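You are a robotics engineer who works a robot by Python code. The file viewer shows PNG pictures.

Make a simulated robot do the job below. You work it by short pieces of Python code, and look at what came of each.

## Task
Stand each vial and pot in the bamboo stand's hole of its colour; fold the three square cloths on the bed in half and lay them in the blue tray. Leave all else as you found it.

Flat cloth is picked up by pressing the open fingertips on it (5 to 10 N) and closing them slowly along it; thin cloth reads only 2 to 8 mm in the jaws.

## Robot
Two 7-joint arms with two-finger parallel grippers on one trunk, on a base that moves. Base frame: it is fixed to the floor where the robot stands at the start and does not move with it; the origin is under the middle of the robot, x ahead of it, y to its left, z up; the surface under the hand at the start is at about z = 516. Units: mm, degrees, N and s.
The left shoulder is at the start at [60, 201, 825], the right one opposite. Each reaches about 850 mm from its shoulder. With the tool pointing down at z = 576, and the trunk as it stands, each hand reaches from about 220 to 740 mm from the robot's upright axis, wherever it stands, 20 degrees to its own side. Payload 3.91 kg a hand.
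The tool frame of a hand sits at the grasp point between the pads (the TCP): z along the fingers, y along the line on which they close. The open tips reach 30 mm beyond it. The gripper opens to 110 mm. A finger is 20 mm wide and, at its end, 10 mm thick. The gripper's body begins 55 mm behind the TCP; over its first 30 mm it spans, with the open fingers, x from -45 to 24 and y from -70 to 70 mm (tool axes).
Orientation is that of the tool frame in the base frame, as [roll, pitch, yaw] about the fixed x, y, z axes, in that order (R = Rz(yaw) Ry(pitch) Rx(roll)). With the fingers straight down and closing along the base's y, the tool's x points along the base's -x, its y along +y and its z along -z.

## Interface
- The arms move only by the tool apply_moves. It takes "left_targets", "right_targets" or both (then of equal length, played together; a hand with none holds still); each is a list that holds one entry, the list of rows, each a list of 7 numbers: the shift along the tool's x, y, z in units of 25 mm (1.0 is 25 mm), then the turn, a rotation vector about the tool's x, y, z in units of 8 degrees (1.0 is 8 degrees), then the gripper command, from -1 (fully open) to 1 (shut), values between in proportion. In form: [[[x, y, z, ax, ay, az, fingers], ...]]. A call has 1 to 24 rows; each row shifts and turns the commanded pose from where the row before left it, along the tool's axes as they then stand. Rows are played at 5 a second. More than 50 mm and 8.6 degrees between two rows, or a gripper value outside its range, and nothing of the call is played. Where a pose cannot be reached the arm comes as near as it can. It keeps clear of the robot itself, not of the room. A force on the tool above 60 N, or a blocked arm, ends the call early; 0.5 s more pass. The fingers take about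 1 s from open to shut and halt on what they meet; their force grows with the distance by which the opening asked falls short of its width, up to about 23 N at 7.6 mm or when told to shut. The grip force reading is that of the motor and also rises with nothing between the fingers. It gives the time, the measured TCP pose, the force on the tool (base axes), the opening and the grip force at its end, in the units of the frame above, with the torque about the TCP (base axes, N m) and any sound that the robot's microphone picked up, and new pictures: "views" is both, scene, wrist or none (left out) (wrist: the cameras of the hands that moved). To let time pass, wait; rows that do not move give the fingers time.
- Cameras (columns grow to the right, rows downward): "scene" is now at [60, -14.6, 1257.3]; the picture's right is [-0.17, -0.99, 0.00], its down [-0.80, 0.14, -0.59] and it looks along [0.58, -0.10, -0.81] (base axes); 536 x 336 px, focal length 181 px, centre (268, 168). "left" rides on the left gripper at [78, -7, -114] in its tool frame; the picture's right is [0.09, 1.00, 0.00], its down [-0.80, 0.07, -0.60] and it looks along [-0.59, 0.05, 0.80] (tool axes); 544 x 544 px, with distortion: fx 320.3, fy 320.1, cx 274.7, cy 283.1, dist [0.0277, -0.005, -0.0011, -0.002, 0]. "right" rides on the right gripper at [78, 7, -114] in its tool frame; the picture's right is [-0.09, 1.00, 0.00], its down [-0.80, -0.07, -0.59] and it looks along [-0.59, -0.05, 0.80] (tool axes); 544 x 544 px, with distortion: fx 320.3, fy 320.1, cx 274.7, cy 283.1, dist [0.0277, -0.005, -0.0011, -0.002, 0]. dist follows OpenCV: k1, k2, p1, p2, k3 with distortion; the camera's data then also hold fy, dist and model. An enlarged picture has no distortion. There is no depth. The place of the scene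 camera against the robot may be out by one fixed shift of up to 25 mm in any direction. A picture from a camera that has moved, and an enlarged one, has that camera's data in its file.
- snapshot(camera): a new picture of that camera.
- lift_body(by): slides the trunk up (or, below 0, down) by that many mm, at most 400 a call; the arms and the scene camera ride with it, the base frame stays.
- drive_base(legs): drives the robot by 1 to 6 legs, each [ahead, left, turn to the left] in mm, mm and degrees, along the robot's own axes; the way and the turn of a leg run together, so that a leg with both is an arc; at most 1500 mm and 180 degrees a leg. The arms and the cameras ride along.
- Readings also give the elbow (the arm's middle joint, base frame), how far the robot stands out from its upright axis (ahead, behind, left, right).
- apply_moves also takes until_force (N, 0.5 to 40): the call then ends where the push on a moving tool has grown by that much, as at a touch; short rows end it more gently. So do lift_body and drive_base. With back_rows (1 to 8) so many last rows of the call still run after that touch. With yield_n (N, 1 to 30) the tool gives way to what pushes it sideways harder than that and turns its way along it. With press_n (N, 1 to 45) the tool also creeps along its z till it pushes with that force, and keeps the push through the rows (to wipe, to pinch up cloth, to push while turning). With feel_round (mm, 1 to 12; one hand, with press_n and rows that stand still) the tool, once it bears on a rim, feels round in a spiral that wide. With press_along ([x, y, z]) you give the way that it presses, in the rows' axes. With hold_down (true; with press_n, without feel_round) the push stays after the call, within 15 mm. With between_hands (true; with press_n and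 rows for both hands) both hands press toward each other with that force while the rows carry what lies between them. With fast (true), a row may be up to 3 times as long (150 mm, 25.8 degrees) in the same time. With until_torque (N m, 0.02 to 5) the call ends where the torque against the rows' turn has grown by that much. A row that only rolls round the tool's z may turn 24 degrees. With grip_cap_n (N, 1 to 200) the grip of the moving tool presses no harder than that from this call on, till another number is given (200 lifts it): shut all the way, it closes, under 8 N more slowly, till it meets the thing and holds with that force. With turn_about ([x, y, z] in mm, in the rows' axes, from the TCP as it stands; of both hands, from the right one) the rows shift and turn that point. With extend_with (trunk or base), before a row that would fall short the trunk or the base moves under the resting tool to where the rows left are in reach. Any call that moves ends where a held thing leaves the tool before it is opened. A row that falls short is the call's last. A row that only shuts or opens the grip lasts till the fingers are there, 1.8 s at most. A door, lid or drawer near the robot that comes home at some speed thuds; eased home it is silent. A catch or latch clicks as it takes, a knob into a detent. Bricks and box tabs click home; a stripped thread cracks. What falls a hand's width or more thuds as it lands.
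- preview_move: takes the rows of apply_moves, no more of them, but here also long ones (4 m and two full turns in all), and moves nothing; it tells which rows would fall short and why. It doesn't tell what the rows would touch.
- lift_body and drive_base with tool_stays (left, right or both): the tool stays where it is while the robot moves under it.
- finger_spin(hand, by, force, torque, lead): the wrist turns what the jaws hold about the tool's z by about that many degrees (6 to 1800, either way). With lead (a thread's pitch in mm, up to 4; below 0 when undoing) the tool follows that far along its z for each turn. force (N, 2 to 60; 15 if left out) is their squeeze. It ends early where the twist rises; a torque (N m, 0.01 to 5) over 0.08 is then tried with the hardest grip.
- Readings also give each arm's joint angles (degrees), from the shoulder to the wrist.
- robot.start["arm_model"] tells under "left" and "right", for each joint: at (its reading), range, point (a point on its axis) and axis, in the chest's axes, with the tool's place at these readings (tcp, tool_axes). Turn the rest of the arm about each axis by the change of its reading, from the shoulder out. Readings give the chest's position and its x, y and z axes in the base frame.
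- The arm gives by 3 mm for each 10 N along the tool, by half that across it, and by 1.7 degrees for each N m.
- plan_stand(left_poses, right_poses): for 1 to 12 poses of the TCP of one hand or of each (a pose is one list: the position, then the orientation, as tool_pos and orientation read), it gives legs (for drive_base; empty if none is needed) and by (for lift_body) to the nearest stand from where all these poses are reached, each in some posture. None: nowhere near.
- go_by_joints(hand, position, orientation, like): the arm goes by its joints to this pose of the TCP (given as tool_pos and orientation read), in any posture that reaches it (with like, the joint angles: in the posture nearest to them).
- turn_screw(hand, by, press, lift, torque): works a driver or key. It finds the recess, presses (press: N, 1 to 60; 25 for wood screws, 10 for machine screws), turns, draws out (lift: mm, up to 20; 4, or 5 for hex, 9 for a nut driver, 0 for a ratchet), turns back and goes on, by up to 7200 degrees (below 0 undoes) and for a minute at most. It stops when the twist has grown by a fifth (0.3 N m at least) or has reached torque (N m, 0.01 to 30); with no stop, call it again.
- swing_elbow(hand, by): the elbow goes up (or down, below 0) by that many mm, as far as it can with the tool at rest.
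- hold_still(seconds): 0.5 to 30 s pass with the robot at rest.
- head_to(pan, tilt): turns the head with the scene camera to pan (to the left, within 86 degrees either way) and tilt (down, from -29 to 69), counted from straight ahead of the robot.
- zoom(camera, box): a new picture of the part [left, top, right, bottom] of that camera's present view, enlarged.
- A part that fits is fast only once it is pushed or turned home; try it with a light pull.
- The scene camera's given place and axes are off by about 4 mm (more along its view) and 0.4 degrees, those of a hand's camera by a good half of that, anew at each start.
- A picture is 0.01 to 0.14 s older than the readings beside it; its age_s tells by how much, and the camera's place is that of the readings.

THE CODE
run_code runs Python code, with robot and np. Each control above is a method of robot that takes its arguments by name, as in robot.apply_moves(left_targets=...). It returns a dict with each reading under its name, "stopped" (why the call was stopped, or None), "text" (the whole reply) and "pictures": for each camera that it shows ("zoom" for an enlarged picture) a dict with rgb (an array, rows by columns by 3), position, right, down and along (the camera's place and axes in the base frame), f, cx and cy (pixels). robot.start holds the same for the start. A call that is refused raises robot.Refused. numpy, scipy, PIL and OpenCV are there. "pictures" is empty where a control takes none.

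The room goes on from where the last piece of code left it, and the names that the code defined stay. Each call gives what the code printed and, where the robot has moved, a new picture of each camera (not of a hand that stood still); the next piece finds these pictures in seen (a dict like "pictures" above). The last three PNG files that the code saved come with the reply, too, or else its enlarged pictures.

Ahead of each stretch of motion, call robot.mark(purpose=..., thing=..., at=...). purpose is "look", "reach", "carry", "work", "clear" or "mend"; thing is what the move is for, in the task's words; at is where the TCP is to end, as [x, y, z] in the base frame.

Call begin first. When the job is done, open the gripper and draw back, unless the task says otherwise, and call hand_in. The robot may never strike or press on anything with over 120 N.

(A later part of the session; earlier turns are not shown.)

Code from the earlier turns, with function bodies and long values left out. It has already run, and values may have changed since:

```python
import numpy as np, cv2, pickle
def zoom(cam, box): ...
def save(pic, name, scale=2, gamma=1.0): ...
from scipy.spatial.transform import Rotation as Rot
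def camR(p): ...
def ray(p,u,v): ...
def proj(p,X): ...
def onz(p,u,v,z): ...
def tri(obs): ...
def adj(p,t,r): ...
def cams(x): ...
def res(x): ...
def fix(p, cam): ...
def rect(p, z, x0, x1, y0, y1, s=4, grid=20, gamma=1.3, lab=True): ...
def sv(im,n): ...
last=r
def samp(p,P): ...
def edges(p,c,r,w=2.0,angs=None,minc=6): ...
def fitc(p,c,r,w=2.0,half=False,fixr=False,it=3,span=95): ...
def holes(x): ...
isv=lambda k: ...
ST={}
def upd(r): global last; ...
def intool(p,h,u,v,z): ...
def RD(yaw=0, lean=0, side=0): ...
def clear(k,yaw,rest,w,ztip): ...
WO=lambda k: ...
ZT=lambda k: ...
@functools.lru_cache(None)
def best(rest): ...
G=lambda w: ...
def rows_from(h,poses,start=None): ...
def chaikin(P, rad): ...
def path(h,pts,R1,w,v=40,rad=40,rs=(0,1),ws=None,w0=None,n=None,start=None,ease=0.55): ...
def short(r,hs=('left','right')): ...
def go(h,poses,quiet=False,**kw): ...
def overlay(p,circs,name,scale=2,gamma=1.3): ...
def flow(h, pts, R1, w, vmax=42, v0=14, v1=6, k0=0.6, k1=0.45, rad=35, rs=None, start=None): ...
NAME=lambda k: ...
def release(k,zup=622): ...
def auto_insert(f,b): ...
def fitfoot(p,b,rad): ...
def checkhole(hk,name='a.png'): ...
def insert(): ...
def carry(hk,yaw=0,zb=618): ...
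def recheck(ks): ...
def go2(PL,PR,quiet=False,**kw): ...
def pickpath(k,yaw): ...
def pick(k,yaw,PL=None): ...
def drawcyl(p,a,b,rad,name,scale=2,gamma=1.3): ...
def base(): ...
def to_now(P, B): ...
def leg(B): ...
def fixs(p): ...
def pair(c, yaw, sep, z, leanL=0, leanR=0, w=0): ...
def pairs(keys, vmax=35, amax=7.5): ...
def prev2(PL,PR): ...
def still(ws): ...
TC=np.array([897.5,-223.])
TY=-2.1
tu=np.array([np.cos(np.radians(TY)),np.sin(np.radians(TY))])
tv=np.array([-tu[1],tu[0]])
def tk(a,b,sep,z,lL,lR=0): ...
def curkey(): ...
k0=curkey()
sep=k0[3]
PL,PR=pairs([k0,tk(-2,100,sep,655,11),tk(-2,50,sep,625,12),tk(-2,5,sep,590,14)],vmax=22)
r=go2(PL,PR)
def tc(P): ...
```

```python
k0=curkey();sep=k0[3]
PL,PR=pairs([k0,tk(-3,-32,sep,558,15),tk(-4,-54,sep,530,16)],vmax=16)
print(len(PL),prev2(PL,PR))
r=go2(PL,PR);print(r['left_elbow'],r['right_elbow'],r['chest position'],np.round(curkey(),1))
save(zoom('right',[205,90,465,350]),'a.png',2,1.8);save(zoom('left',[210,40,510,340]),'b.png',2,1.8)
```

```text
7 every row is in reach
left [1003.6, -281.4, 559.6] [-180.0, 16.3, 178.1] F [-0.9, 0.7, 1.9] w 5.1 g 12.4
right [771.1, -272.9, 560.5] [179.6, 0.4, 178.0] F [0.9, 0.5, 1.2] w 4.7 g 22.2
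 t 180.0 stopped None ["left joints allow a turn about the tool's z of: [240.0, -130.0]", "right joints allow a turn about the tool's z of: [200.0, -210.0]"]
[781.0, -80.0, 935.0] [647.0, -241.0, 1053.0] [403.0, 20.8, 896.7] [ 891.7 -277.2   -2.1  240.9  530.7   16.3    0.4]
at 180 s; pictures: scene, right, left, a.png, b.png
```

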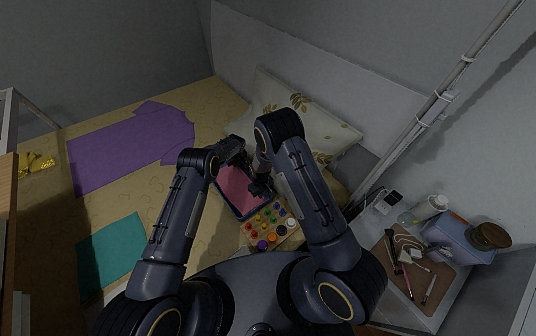

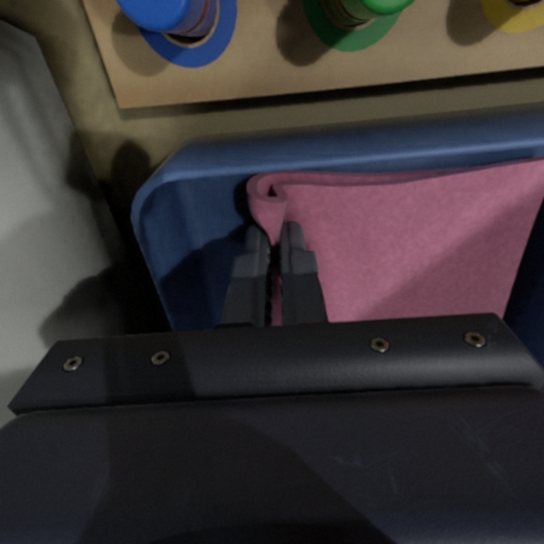

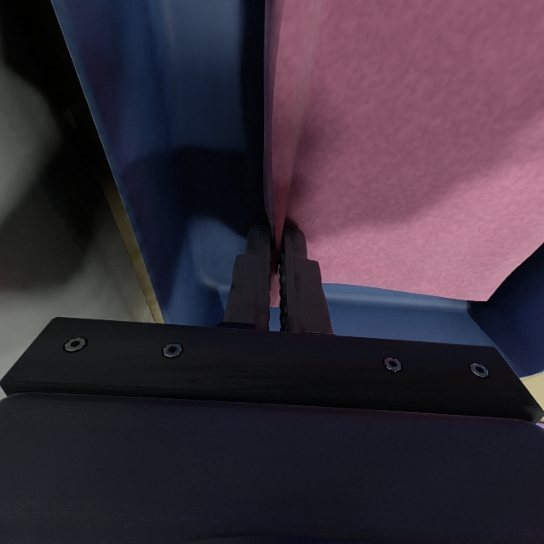

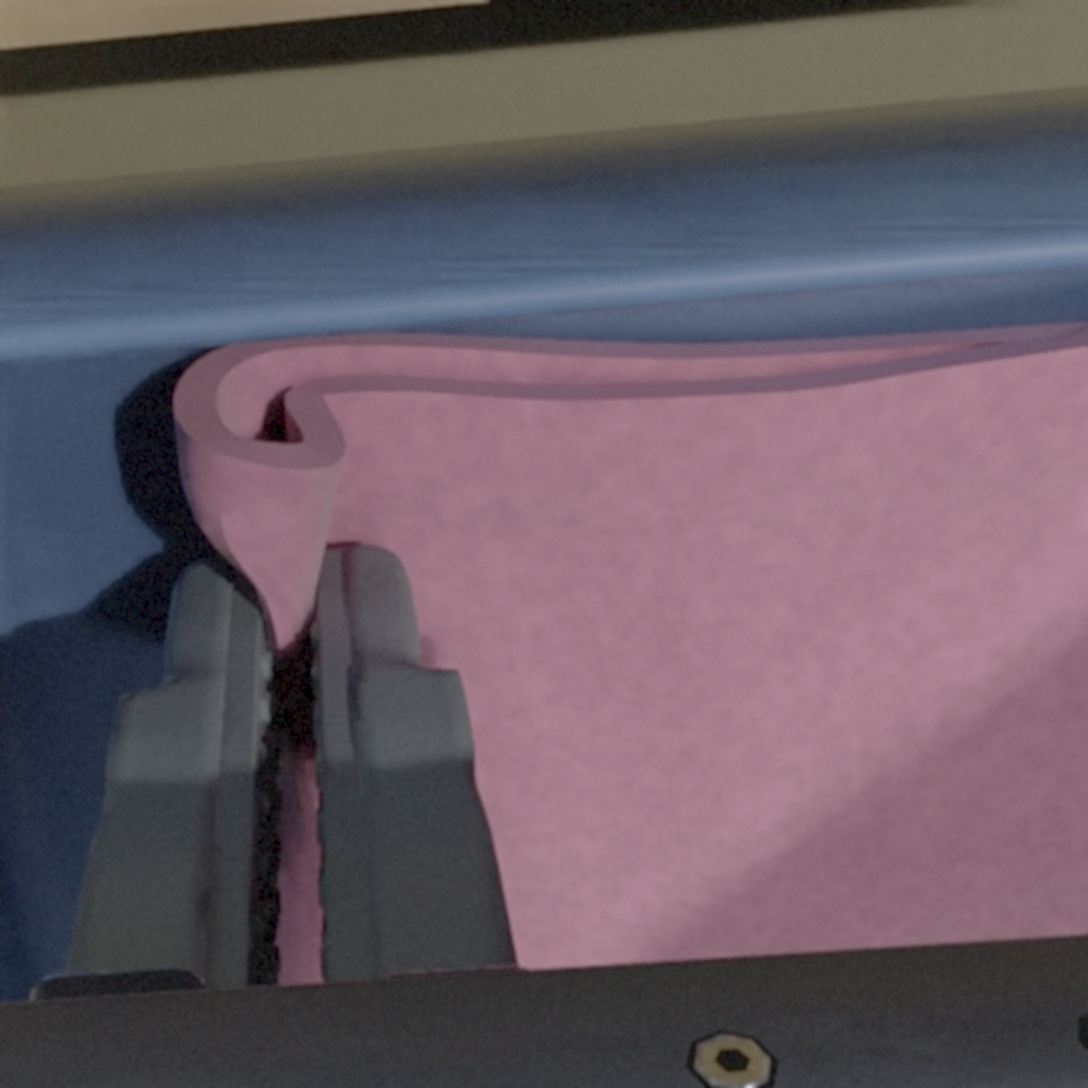

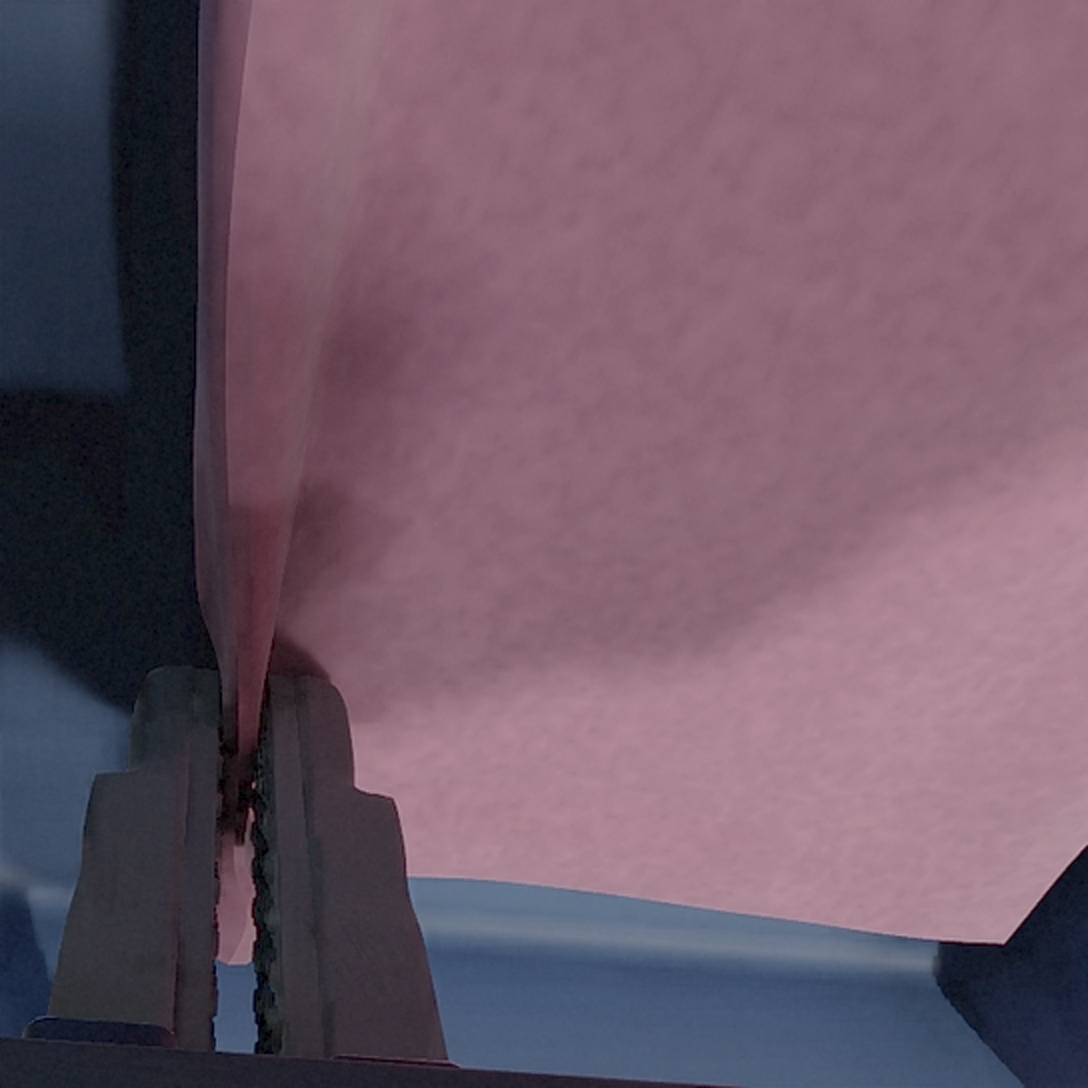

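```python
def shifted(ds,w):  # ds: list of (along b, up)
    return [[(ST[h]['p']+np.r_[tv*b,z],ST[h]['R'],ww) for (b,z),ww in zip(ds,w)] for h in('left','right')]
PL,PR=shifted([(0,2),(-3,3),(-7,4),(-10,9),(-12,20),(-10,40),(-4,66),(4,88),(10,100)],[20]*9)
robot.mark(purpose='clear',thing='pink cloth',at=list(map(float,PR[-1][0])))
print(prev2(PL,PR))
r=go2(PL,PR);print(r['left_elbow'],r['right_elbow'],r['chest position'])
save(zoom('right',[185,70,485,340]),'a.png',2,1.8);save(zoom('left',[190,20,510,340]),'b.png',2,1.8)
```

```text
every row is in reach
left [1003.9, -271.8, 658.4] [179.9, 16.2, 178.1] F [0.4, 0.4, 0.2] w 19.9 g 0.0
right [771.5, -262.2, 659.9] [-180.0, 0.1, 178.0] F [-0.1, -0.1, 0.0] w 19.5 g 0.1
 t 182.2 stopped None ["left joints allow a turn about the tool's z of: [240.0, -130.0]", "right joints allow a turn about the tool's z of: [220.0, -210.0]"]
[776.0, -58.0, 1014.0] [599.0, -219.0, 1124.0] [403.1, 20.9, 895.8]
at 182 s; pictures: scene, right, left, a.png, b.png
```

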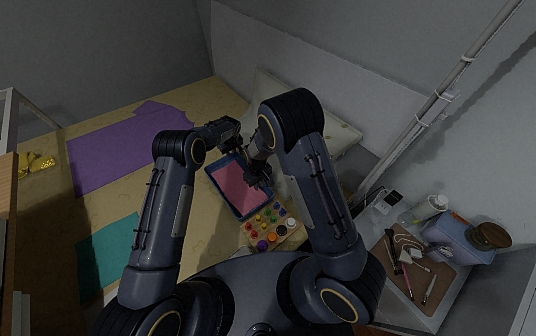

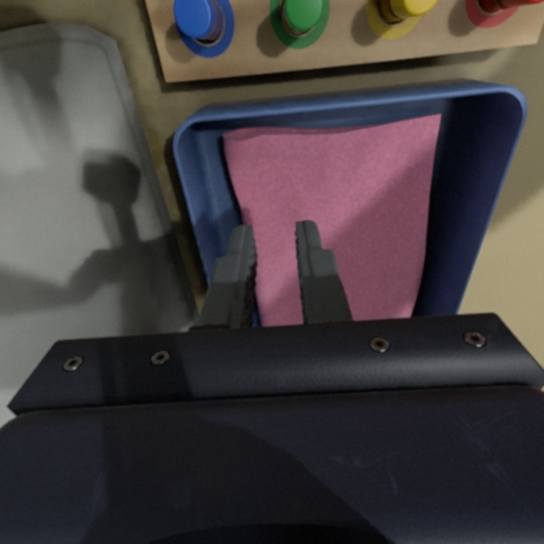

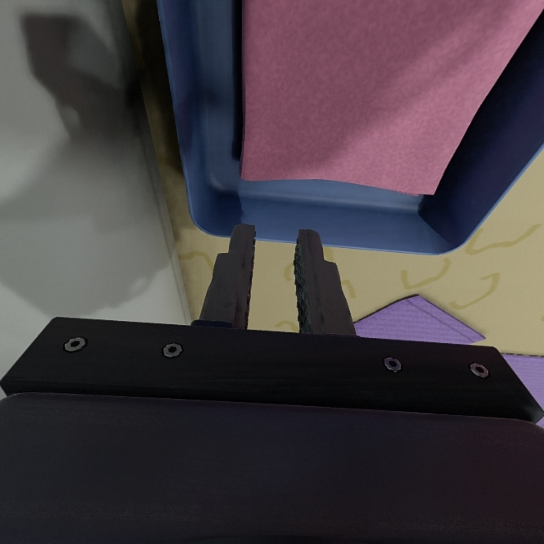

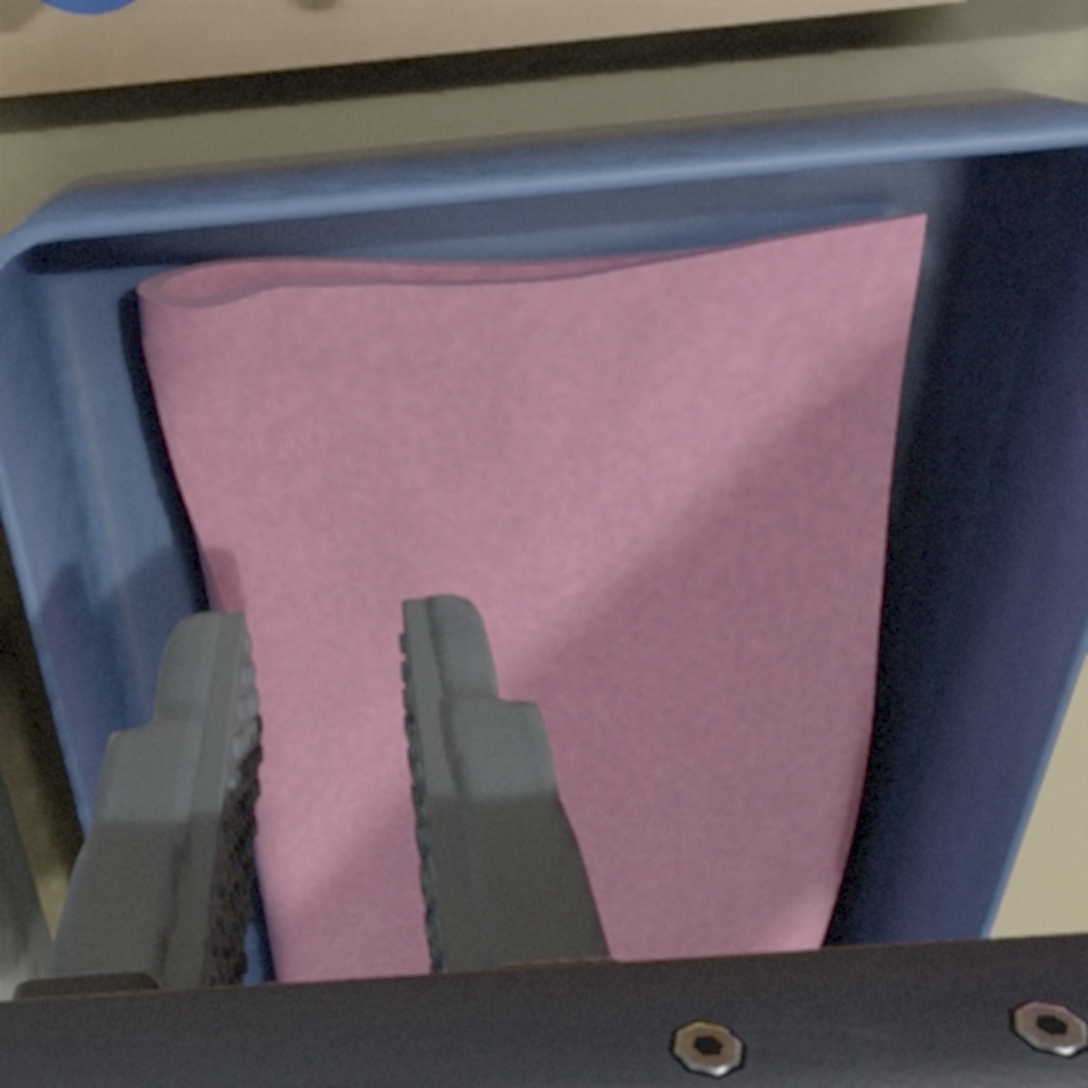

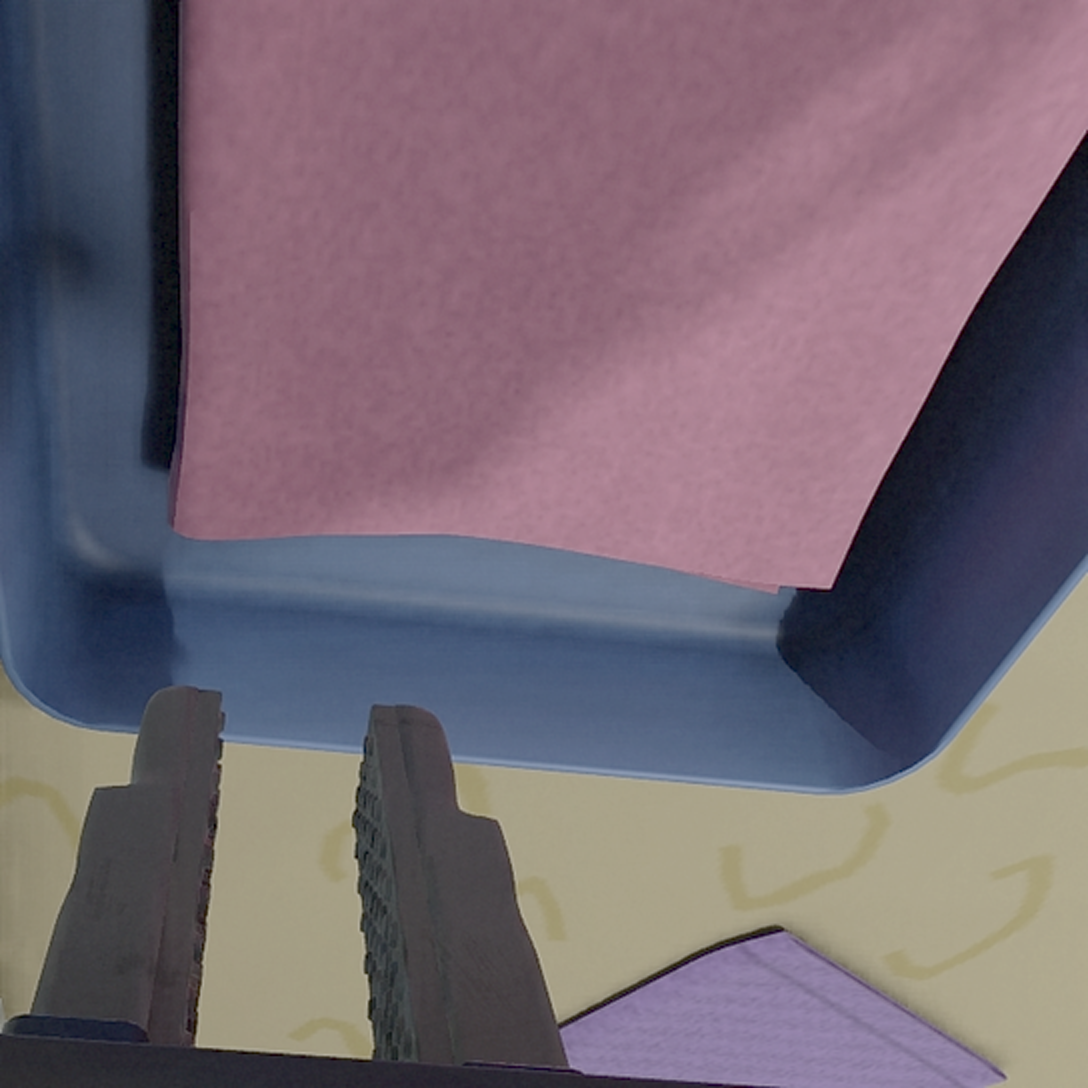

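```python
print('pink',[tc(onz(seen['right'],*uv,526)) for uv in[(223,135),(441,114)]],[tc(onz(seen['left'],*uv,526)) for uv in[(241,178),(434,194),(419,195)]])
T=base().copy();W=np.array([T[0],T[1],7.0])
def pose_now(ps,B):
    p,R,w=ps;return (to_now(p,B),Rot.from_euler('z',base()[2]-B[2],degrees=True)*R,w)
gl,gr=pair((691,366),86.2,186,560,20,20,50)
gl,gr=pose_now(gl,W),pose_now(gr,W);print(gl[0],gr[0])
PL=flow('left',[(ST['left']['p']*0.6+gl[0]*0.4)*[1,1,0]+[0,0,675],gl[0]],gl[1],50,v0=16,v1=10,vmax=40)
PR=path('right',[(ST['right']['p']*0.4+gr[0]*0.6)*[1,1,0]+[0,0,685],gr[0]],gr[1],50,n=len(PL),ease=0.4)
print(len(PL),np.array([p[0] for p in PL]),np.array([p[0] for p in PR]),prev2(PL,PR))
```

```text
pink [array([-153.5,  -78.4]), array([-153.5,   73.7])] [array([155.8, -70.2]), array([154.8,  87.1]), array([156.9,  75.6])]
[892.2 181.1 588.2] [770.6  40.3 588.2]
15 [[1000.3 -257.   659.8]
 [ 993.6 -230.2  662.2]
 [ 984.2 -191.8  665.7]
 [ 974.7 -153.2  669.3]
 [ 965.1 -114.7  672.5]
 [ 955.6  -76.2  669.3]
 [ 946.5  -38.9  658.5]
 [ 937.3   -2.   646.7]
 [ 928.2   35.   634.9]
 [ 919.1   71.9  623.1]
 [ 910.   108.9  611.3]
 [ 902.3  140.2  601.3]
 [ 897.4  160.2  594.9]
 [ 894.2  173.   590.8]
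 [ 892.2  181.1  588.2]] [[ 771.5 -247.5  661.9]
 [ 771.4 -230.   664.3]
 [ 771.4 -209.9  667.1]
 [ 771.3 -187.4  670.2]
 [ 771.2 -163.   673.6]
 [ 771.1 -137.1  677.2]
 [ 771.1 -110.3  680.4]
 [ 771.   -83.3  677.4]
 [ 770.9  -58.7  666.5]
 [ 770.9  -37.9  650.8]
 [ 770.8  -18.6  635.4]
 [ 770.8   -0.9  621.2]
 [ 770.7   15.   608.5]
 [ 770.7   28.8  597.4]
 [ 770.6   40.3  588.2]] every row is in reach
at 182 s; pictures: scene
```

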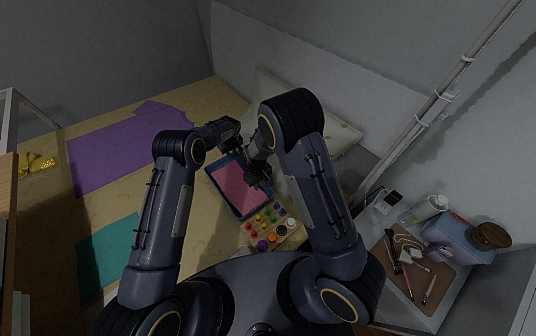

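```python
robot.mark(purpose='reach',thing='white cloth',at=[685,264,548])
r=go2(PL,PR)
def after(P,B):
    b=base();return Rot.from_euler('z',B[2]-b[2],degrees=True).apply(np.array(P,float)-[b[0],b[1],0])+[B[0],B[1],0]
def obst(P):
    # distance of a point to the table and its box (edge runs at -2.2 deg)
    x,y,z=P;yy=y+0.038*(x-690);dx=max(470-x,0);d=[]
    for y0,z0,z1 in[(458,815,856),(468,780,815),(474,750,782),(495,675,755)]:
        d.append(np.sqrt(dx**2+max(y0-yy,0)**2+max(z0-z,z-z1,0)**2))
    return min(d)
def armclear(B=None):
    B=base() if B is None else B
    e=after(last['left_elbow'],B);w=after(ST['left']['p']-ST['left']['R'].apply([0,0,205]),B);t=after(ST['left']['p']-ST['left']['R'].apply([0,0,85]),B)
    s=np.array([B[0],B[1],last['chest position'][2]])+Rot.from_euler('z',B[2],degrees=True).apply([64,201,0])
    f=lambda a,b:round(min(obst(a+(b-a)*u) for u in np.linspace(0,1,21)))
    print('elbow',e,'wrist',w,'axis distances: upper',f(s,e),'fore',f(e,w),'hand',f(w,t))
armclear(W);print(last['left_joint angles'],last['right_joint angles'],last['right_elbow'])
```

```text
left [894.8, 181.5, 587.8] [179.9, 19.9, -131.4] F [0.3, -0.1, -0.1] w 49.9 g 0.0
right [771.3, 41.0, 588.9] [-179.9, 20.2, -130.6] F [-0.4, 0.1, -0.5] w 49.5 g 0.0
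 t 186.3 stopped None ["left joints allow a turn about the tool's z of: [110.0, -190.0]", "right joints allow a turn about the tool's z of: [270.0, -210.0]"]
elbow [ 719.7  272.9 1074. ] wrist [693.4 380.8 780.6] axis distances: upper 239 fore 84 hand 74
[-11.1, 60.1, -47.6, 121.7, -20.9, -6.5, 86.9] [-51.5, 74.8, -2.8, 98.8, -6.1, 4.1, -23.1] [633.0, -102.0, 1067.0]
at 186 s; pictures: scene, right, left
```

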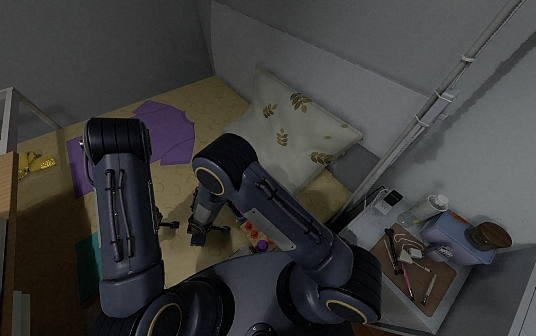

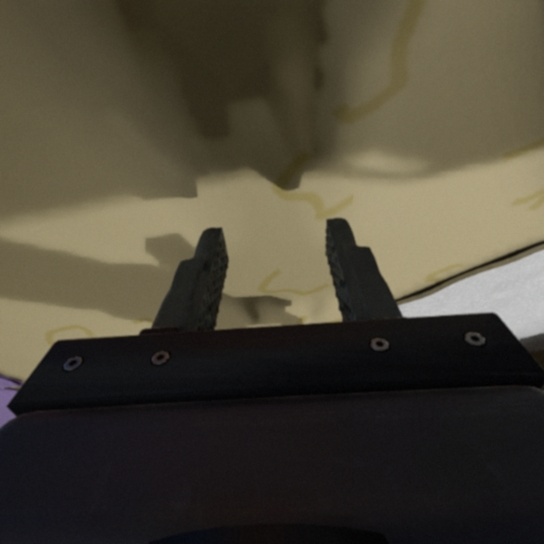

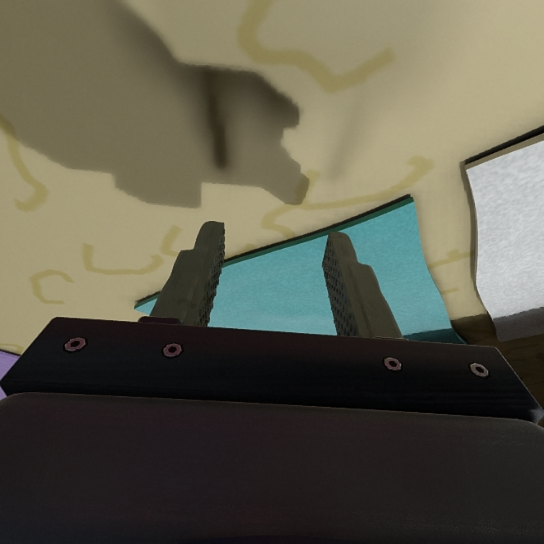

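```python
r=upd(robot.drive_base(legs=[[0,0,float(W[2]-base()[2])]]));short(r);print(r['robot x, y, heading']);armclear();print(np.round(curkey(),1))
```

```text
left [700.6, 445.6, 587.8] [179.9, 19.9, -94.5] F [0.3, -0.1, -0.3] w 49.9 g 0.0
right [685.9, 259.3, 588.9] [-179.8, 20.1, -93.7] F [-0.3, -0.2, -0.6] w 49.5 g 0.0
 t 188.5 stopped None []
[400.4, 21.2, 6.6]
elbow [ 721.  268. 1074.] wrist [695.5 376.  780.6] axis distances: upper 241 fore 89 hand 78
[694.  362.7  85.5 186.8 560.2  19.9  20.1]
at 188 s; pictures: scene, right, left
```

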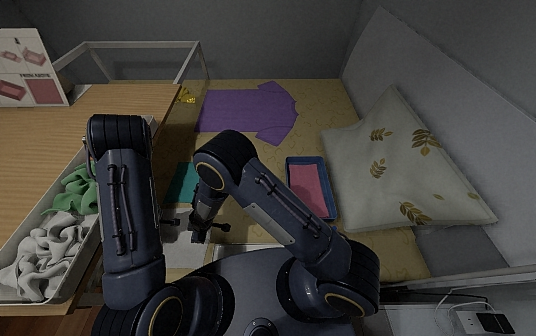

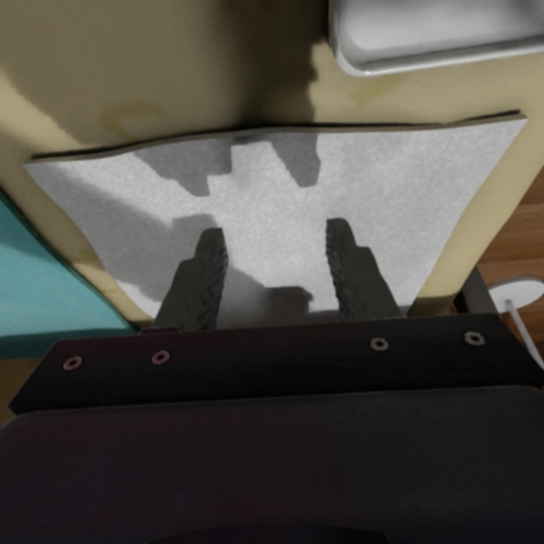

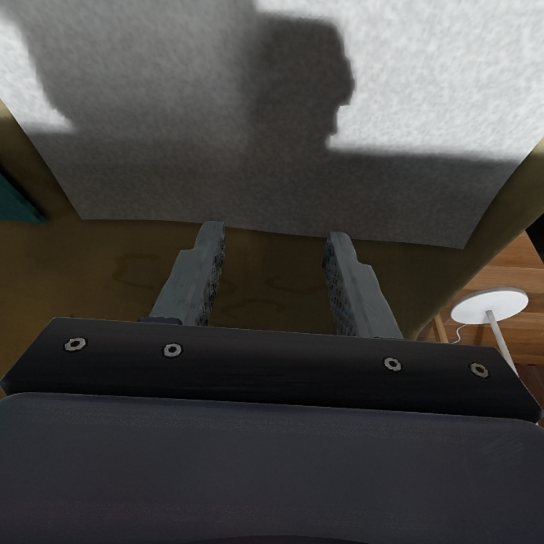

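```python
print([onz(seen['right'],*uv,520.5) for uv in[(24,163),(528,119),(277,133),(60,207),(488,180)]]);print([onz(seen['left'],*uv,520.5) for uv in[(81,218),(463,248),(277,228),(35,150),(510,180)]])
```

```text
[array([811.5, 235.7, 520.5]), array([558.5, 253.5, 520.5]), array([679.2, 239.6, 520.5]), array([814.8, 266. , 520.5]), array([562.9, 288.9, 520.5])]
[array([827.4, 486.5, 520.5]), array([570.4, 506.1, 520.5]), array([700.1, 490.4, 520.5]), array([826.6, 437.7, 520.5]), array([573.4, 448.9, 520.5])]
at 188 s; pictures: none, as the robot has not moved
```

```python
gl,gr=pair((687.7,363),86.5,186.4,527,20,20,50)
PL=flow('left',[gl[0]],gl[1],50,v0=12,v1=6);PR=flow('right',[gr[0]],gr[1],50,v0=12,v1=6)
r=go2(PL,PR);armclear()
robot.mark(purpose='work',thing='white cloth',at=list(map(float,ST['right']['p'])))
dn=[float(v) for v in gl[1].inv().apply([0,0,-1])]
ws=[50]*7
r=upd(robot.apply_moves(left_targets=still(ws),right_targets=still(ws),press_n=7,press_along=dn));short(r);print(np.round(curkey(),1))
```

```text
left [693.2, 445.3, 555.1] [179.7, 19.8, -93.5] F [0.3, 0.1, -0.2] w 49.9 g 0.0
right [681.6, 260.0, 555.4] [-179.8, 20.2, -93.8] F [-0.4, -0.1, -0.3] w 49.5 g 0.0
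 t 189.7 stopped None ["left joints allow a turn about the tool's z of: [90.0, -250.0]", "right joints allow a turn about the tool's z of: [280.0, -220.0]"]
elbow [ 740.  269. 1038.] wrist [690.  375.9 748. ] axis distances: upper 238 fore 97 hand 87
left [692.9, 445.7, 550.7] [179.9, 19.8, -93.5] F [-0.1, -0.6, 6.3] w 49.9 g 0.0
right [680.9, 259.5, 550.8] [-179.9, 20.3, -93.8] F [-1.9, -0.5, 7.6] w 49.5 g 0.1
 t 191.3 stopped None ["left joints allow a turn about the tool's z of: [90.0, -250.0]", "right joints allow a turn about the tool's z of: [280.0, -220.0]"]
[687.6 362.9  86.4 186.3 522.6  19.8  20.3]
at 191 s; pictures: scene, right, left
```

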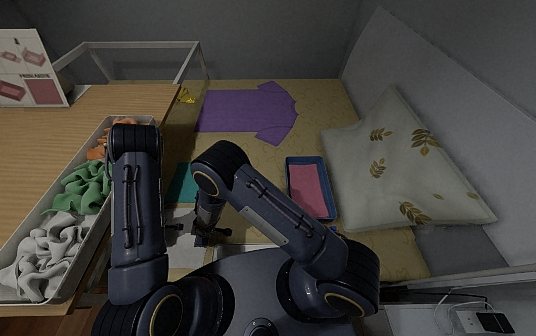

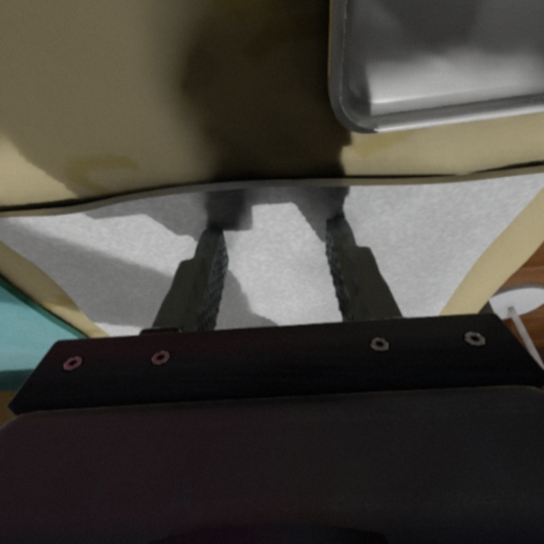

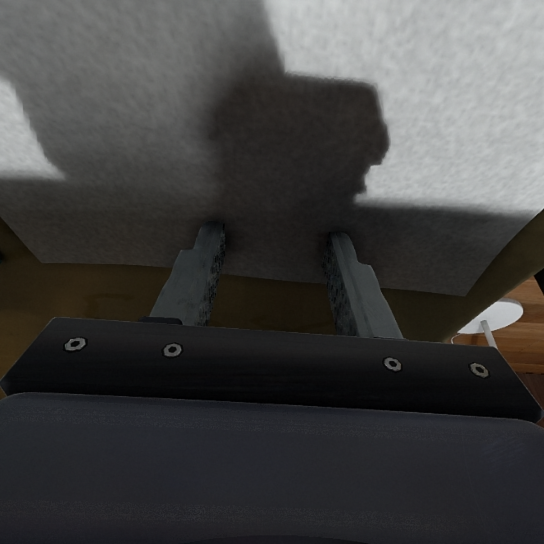

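```python
ws=[50,44,38,32,26,20,14,7,0,0]
r=upd(robot.apply_moves(left_targets=still(ws),right_targets=still(ws),press_n=7,press_along=dn));short(r);print(np.round(curkey(),1))
save(zoom('right',[195,150,365,320]),'a.png',2,1.4);save(zoom('left',[195,150,365,320]),'b.png',2,1.8)
```

```text
left [692.4, 445.5, 551.0] [-180.0, 19.8, -93.3] F [-1.3, -0.7, 5.8] w 6.2 g 11.2
right [682.7, 260.3, 550.8] [-179.8, 20.7, -93.4] F [1.7, 0.7, 7.6] w 6.6 g 6.0
 t 200.5 stopped None ["left joints allow a turn about the tool's z of: [90.0, -250.0]", "right joints allow a turn about the tool's z of: [280.0, -220.0]"]
[688.2 363.3  87.  185.  522.8  19.8  20.7]
at 201 s; pictures: scene, right, left, a.png, b.png
```

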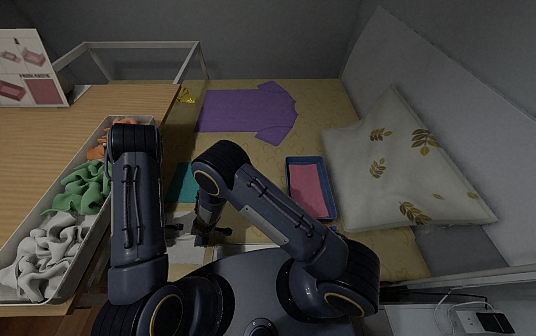

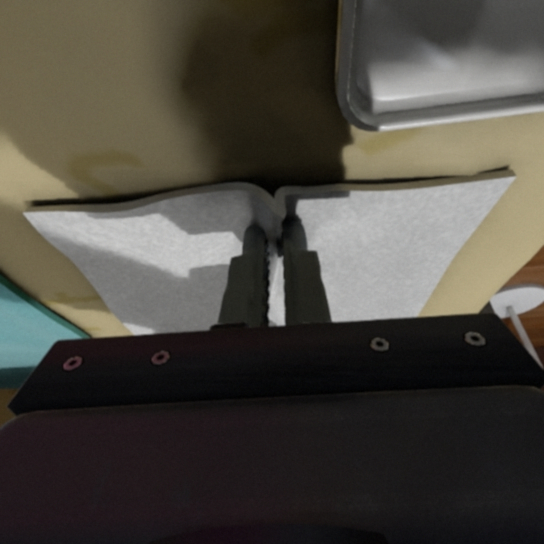

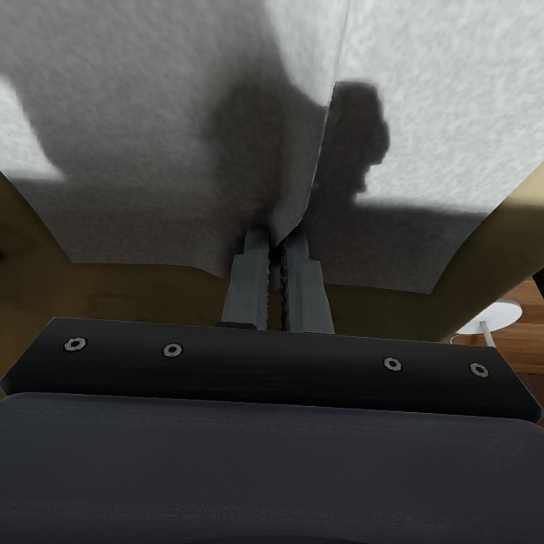

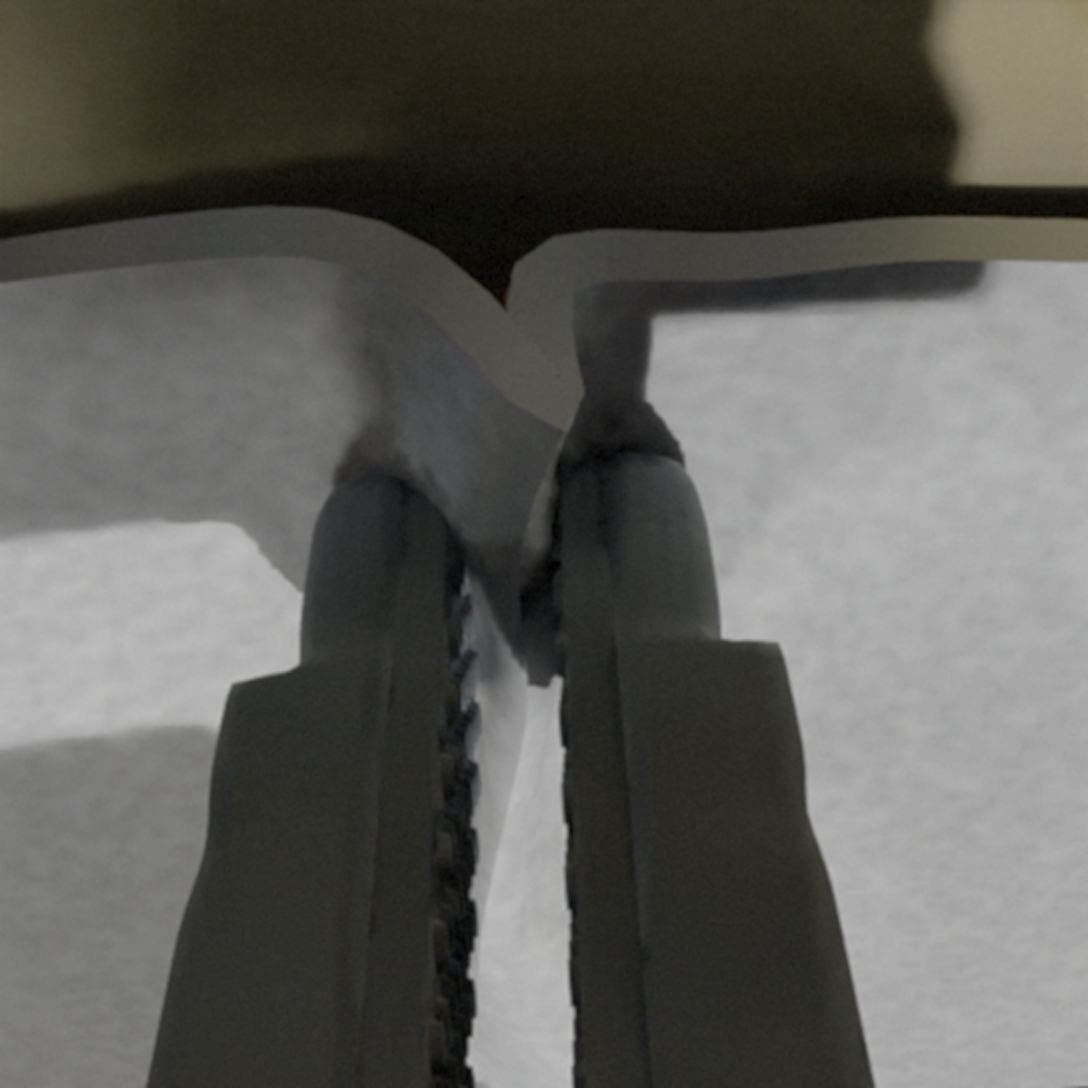

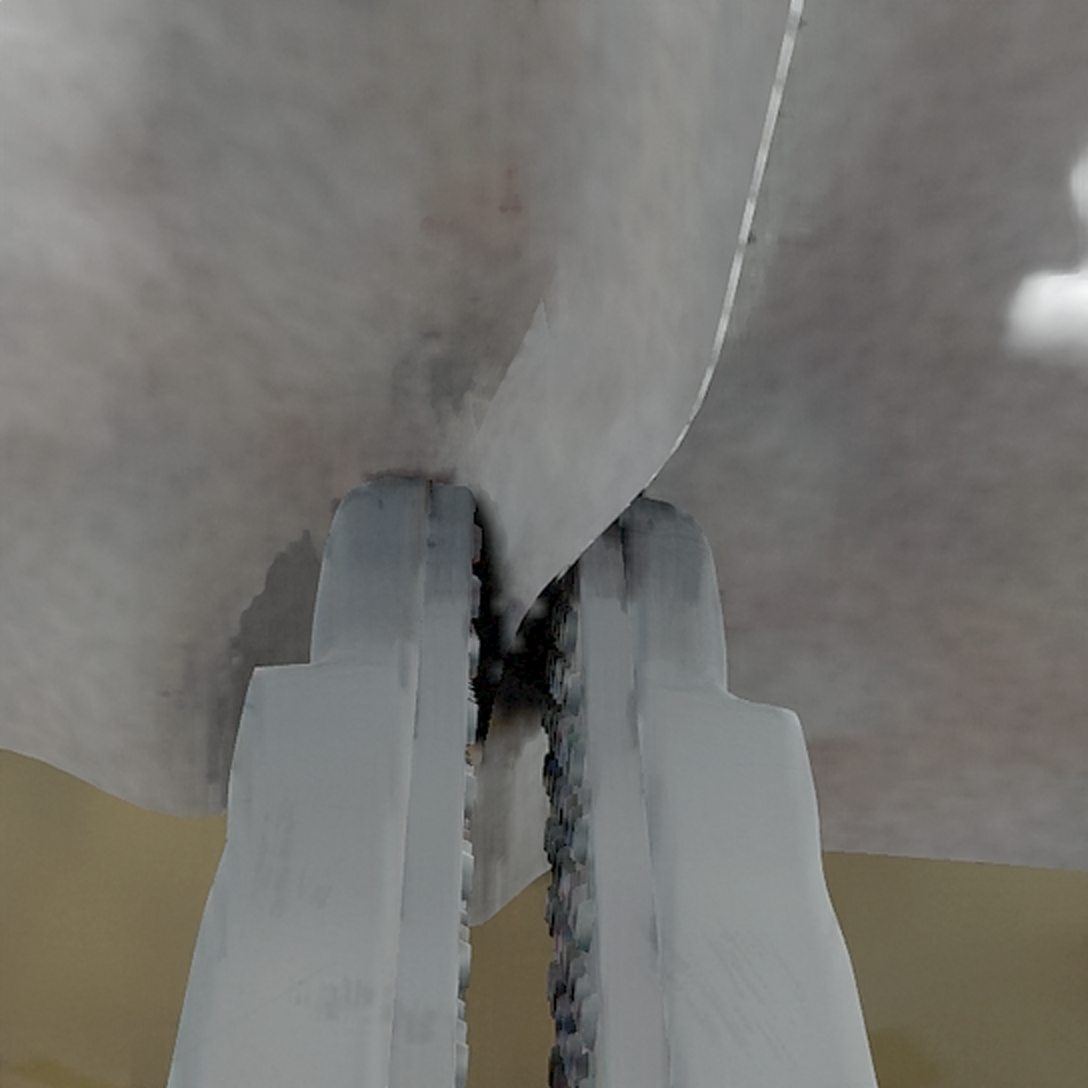

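```python
k0=curkey();sep=k0[3]
kk=[k0,[690,353,87,sep,575,20,20],[715,322,84,sep,650,20,20],[805,290,72,sep,665,20,20]]
PL,PR=pairs(kk,vmax=24)
a,b=pair(k0[:2],k0[2],sep,k0[4]+2,k0[5],k0[6]);a2,b2=pair(k0[:2],k0[2],sep,k0[4]+7,20,20)
PL=[a,a2]+PL;PR=[b,b2]+PR
print(len(PL),prev2(PL,PR),np.array([p[0] for p in PL])[:6])
robot.mark(purpose='work',thing='white cloth',at=list(map(float,PR[-1][0])))
r=go2(PL,PR);armclear()
```

```text
14 every row is in reach [[692.5 445.5 553. ]
 [692.5 445.4 557.9]
 [693.  442.3 567. ]
 [694.5 438.3 584.8]
 [697.8 432.9 604. ]
 [703.1 426.1 623.8]]
left [829.6, 367.7, 690.6] [-179.9, 20.1, -107.9] F [0.2, 0.3, -0.3] w 5.1 g 10.4
right [772.2, 192.9, 690.5] [-179.8, 19.2, -108.0] F [-0.6, -0.2, -0.7] w 5.9 g 4.0
 t 204.4 stopped None ["left joints allow a turn about the tool's z of: [290.0, -140.0]", "right joints allow a turn about the tool's z of: [250.0, -200.0]"]
elbow [ 660.  223. 1149.] wrist [807.6 300.8 883.1] axis distances: upper 244 fore 155 hand 121
at 205 s; pictures: scene, right, left
```

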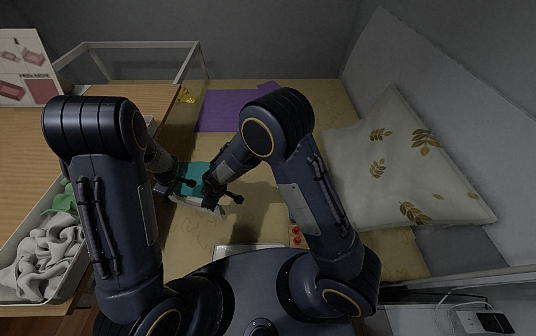

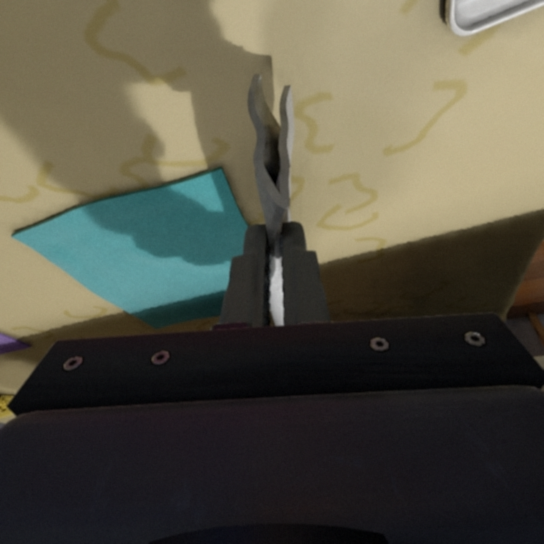

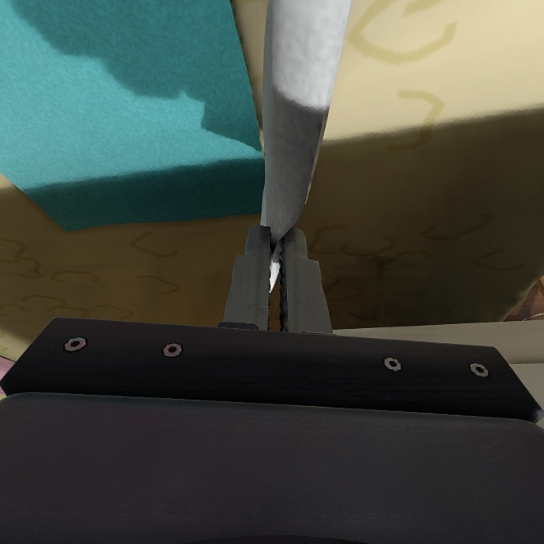

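```python
robot.mark(purpose='carry',thing='white cloth',at=[790,-268,566])
r=upd(robot.drive_base(legs=[[0,0,float(-30-base()[2])]]));short(r);print(r['robot x, y, heading'],np.round(curkey(),1))
```

```text
left [951.5, 46.1, 690.8] [180.0, 20.1, -144.8] F [0.0, 0.2, -0.4] w 5.1 g 10.2
right [801.2, -60.5, 690.5] [-179.8, 19.2, -144.4] F [-0.5, 0.2, -0.6] w 5.9 g 3.8
 t 207.6 stopped None []
[398.9, 22.0, -29.6] [884.6  -1.4  35.4 184.7 662.4  20.1  19.2]
at 208 s; pictures: scene, right, left
```

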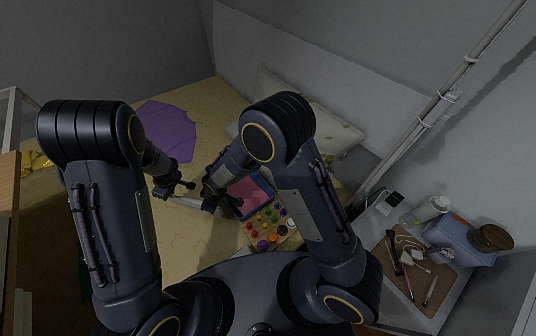

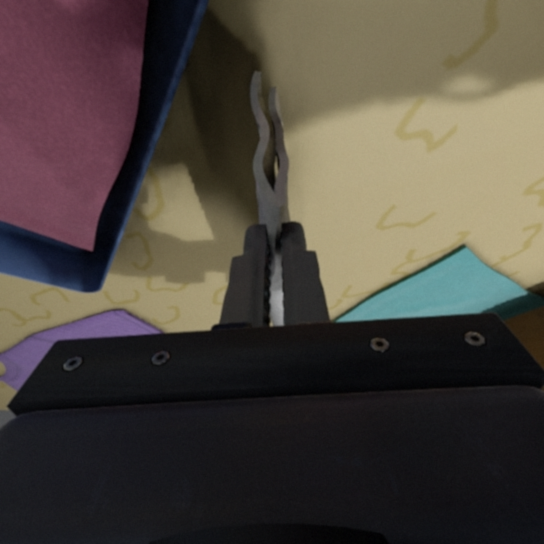

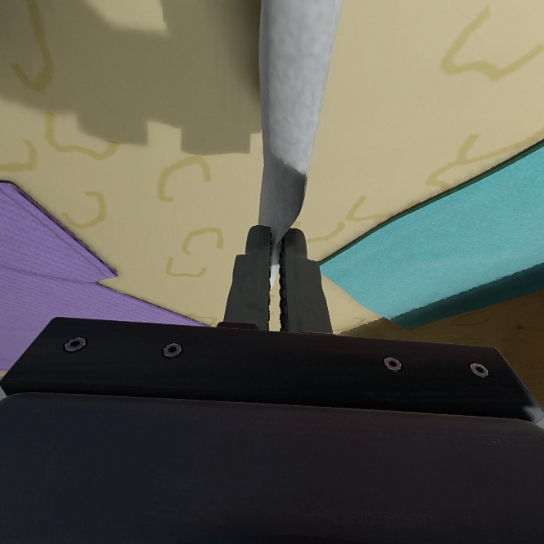

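```python
k0=curkey();sep=k0[3]
PL,PR=pairs([k0,tk(-12,140,sep,648,20,20),tk(-12,100,sep,638,20,20),tk(-12,56,sep,612,20,20),tk(-12,14,sep,585,20,20)],vmax=22)
print(len(PL),prev2(PL,PR))
r=go2(PL,PR);print(r['left_elbow'],r['right_elbow'],r['chest position'])
save(zoom('right',[205,40,485,320]),'a.png',2,1.5);save(zoom('left',[210,20,510,320]),'b.png',2,1.5)
```

```text
15 every row is in reach
left [967.8, -212.6, 613.6] [179.9, 20.0, 178.2] F [0.3, 0.9, 0.0] w 5.1 g 10.1
right [783.2, -205.3, 613.4] [179.9, 20.0, 178.0] F [-0.6, -0.2, -0.6] w 5.5 g 3.7
 t 213.1 stopped None ["left joints allow a turn about the tool's z of: [260.0, -100.0]", "right joints allow a turn about the tool's z of: [310.0, -230.0]"]
[748.0, -66.0, 1042.0] [619.0, -200.0, 1105.0] [403.2, 20.8, 895.9]
at 213 s; pictures: scene, right, left, a.png, b.png
```

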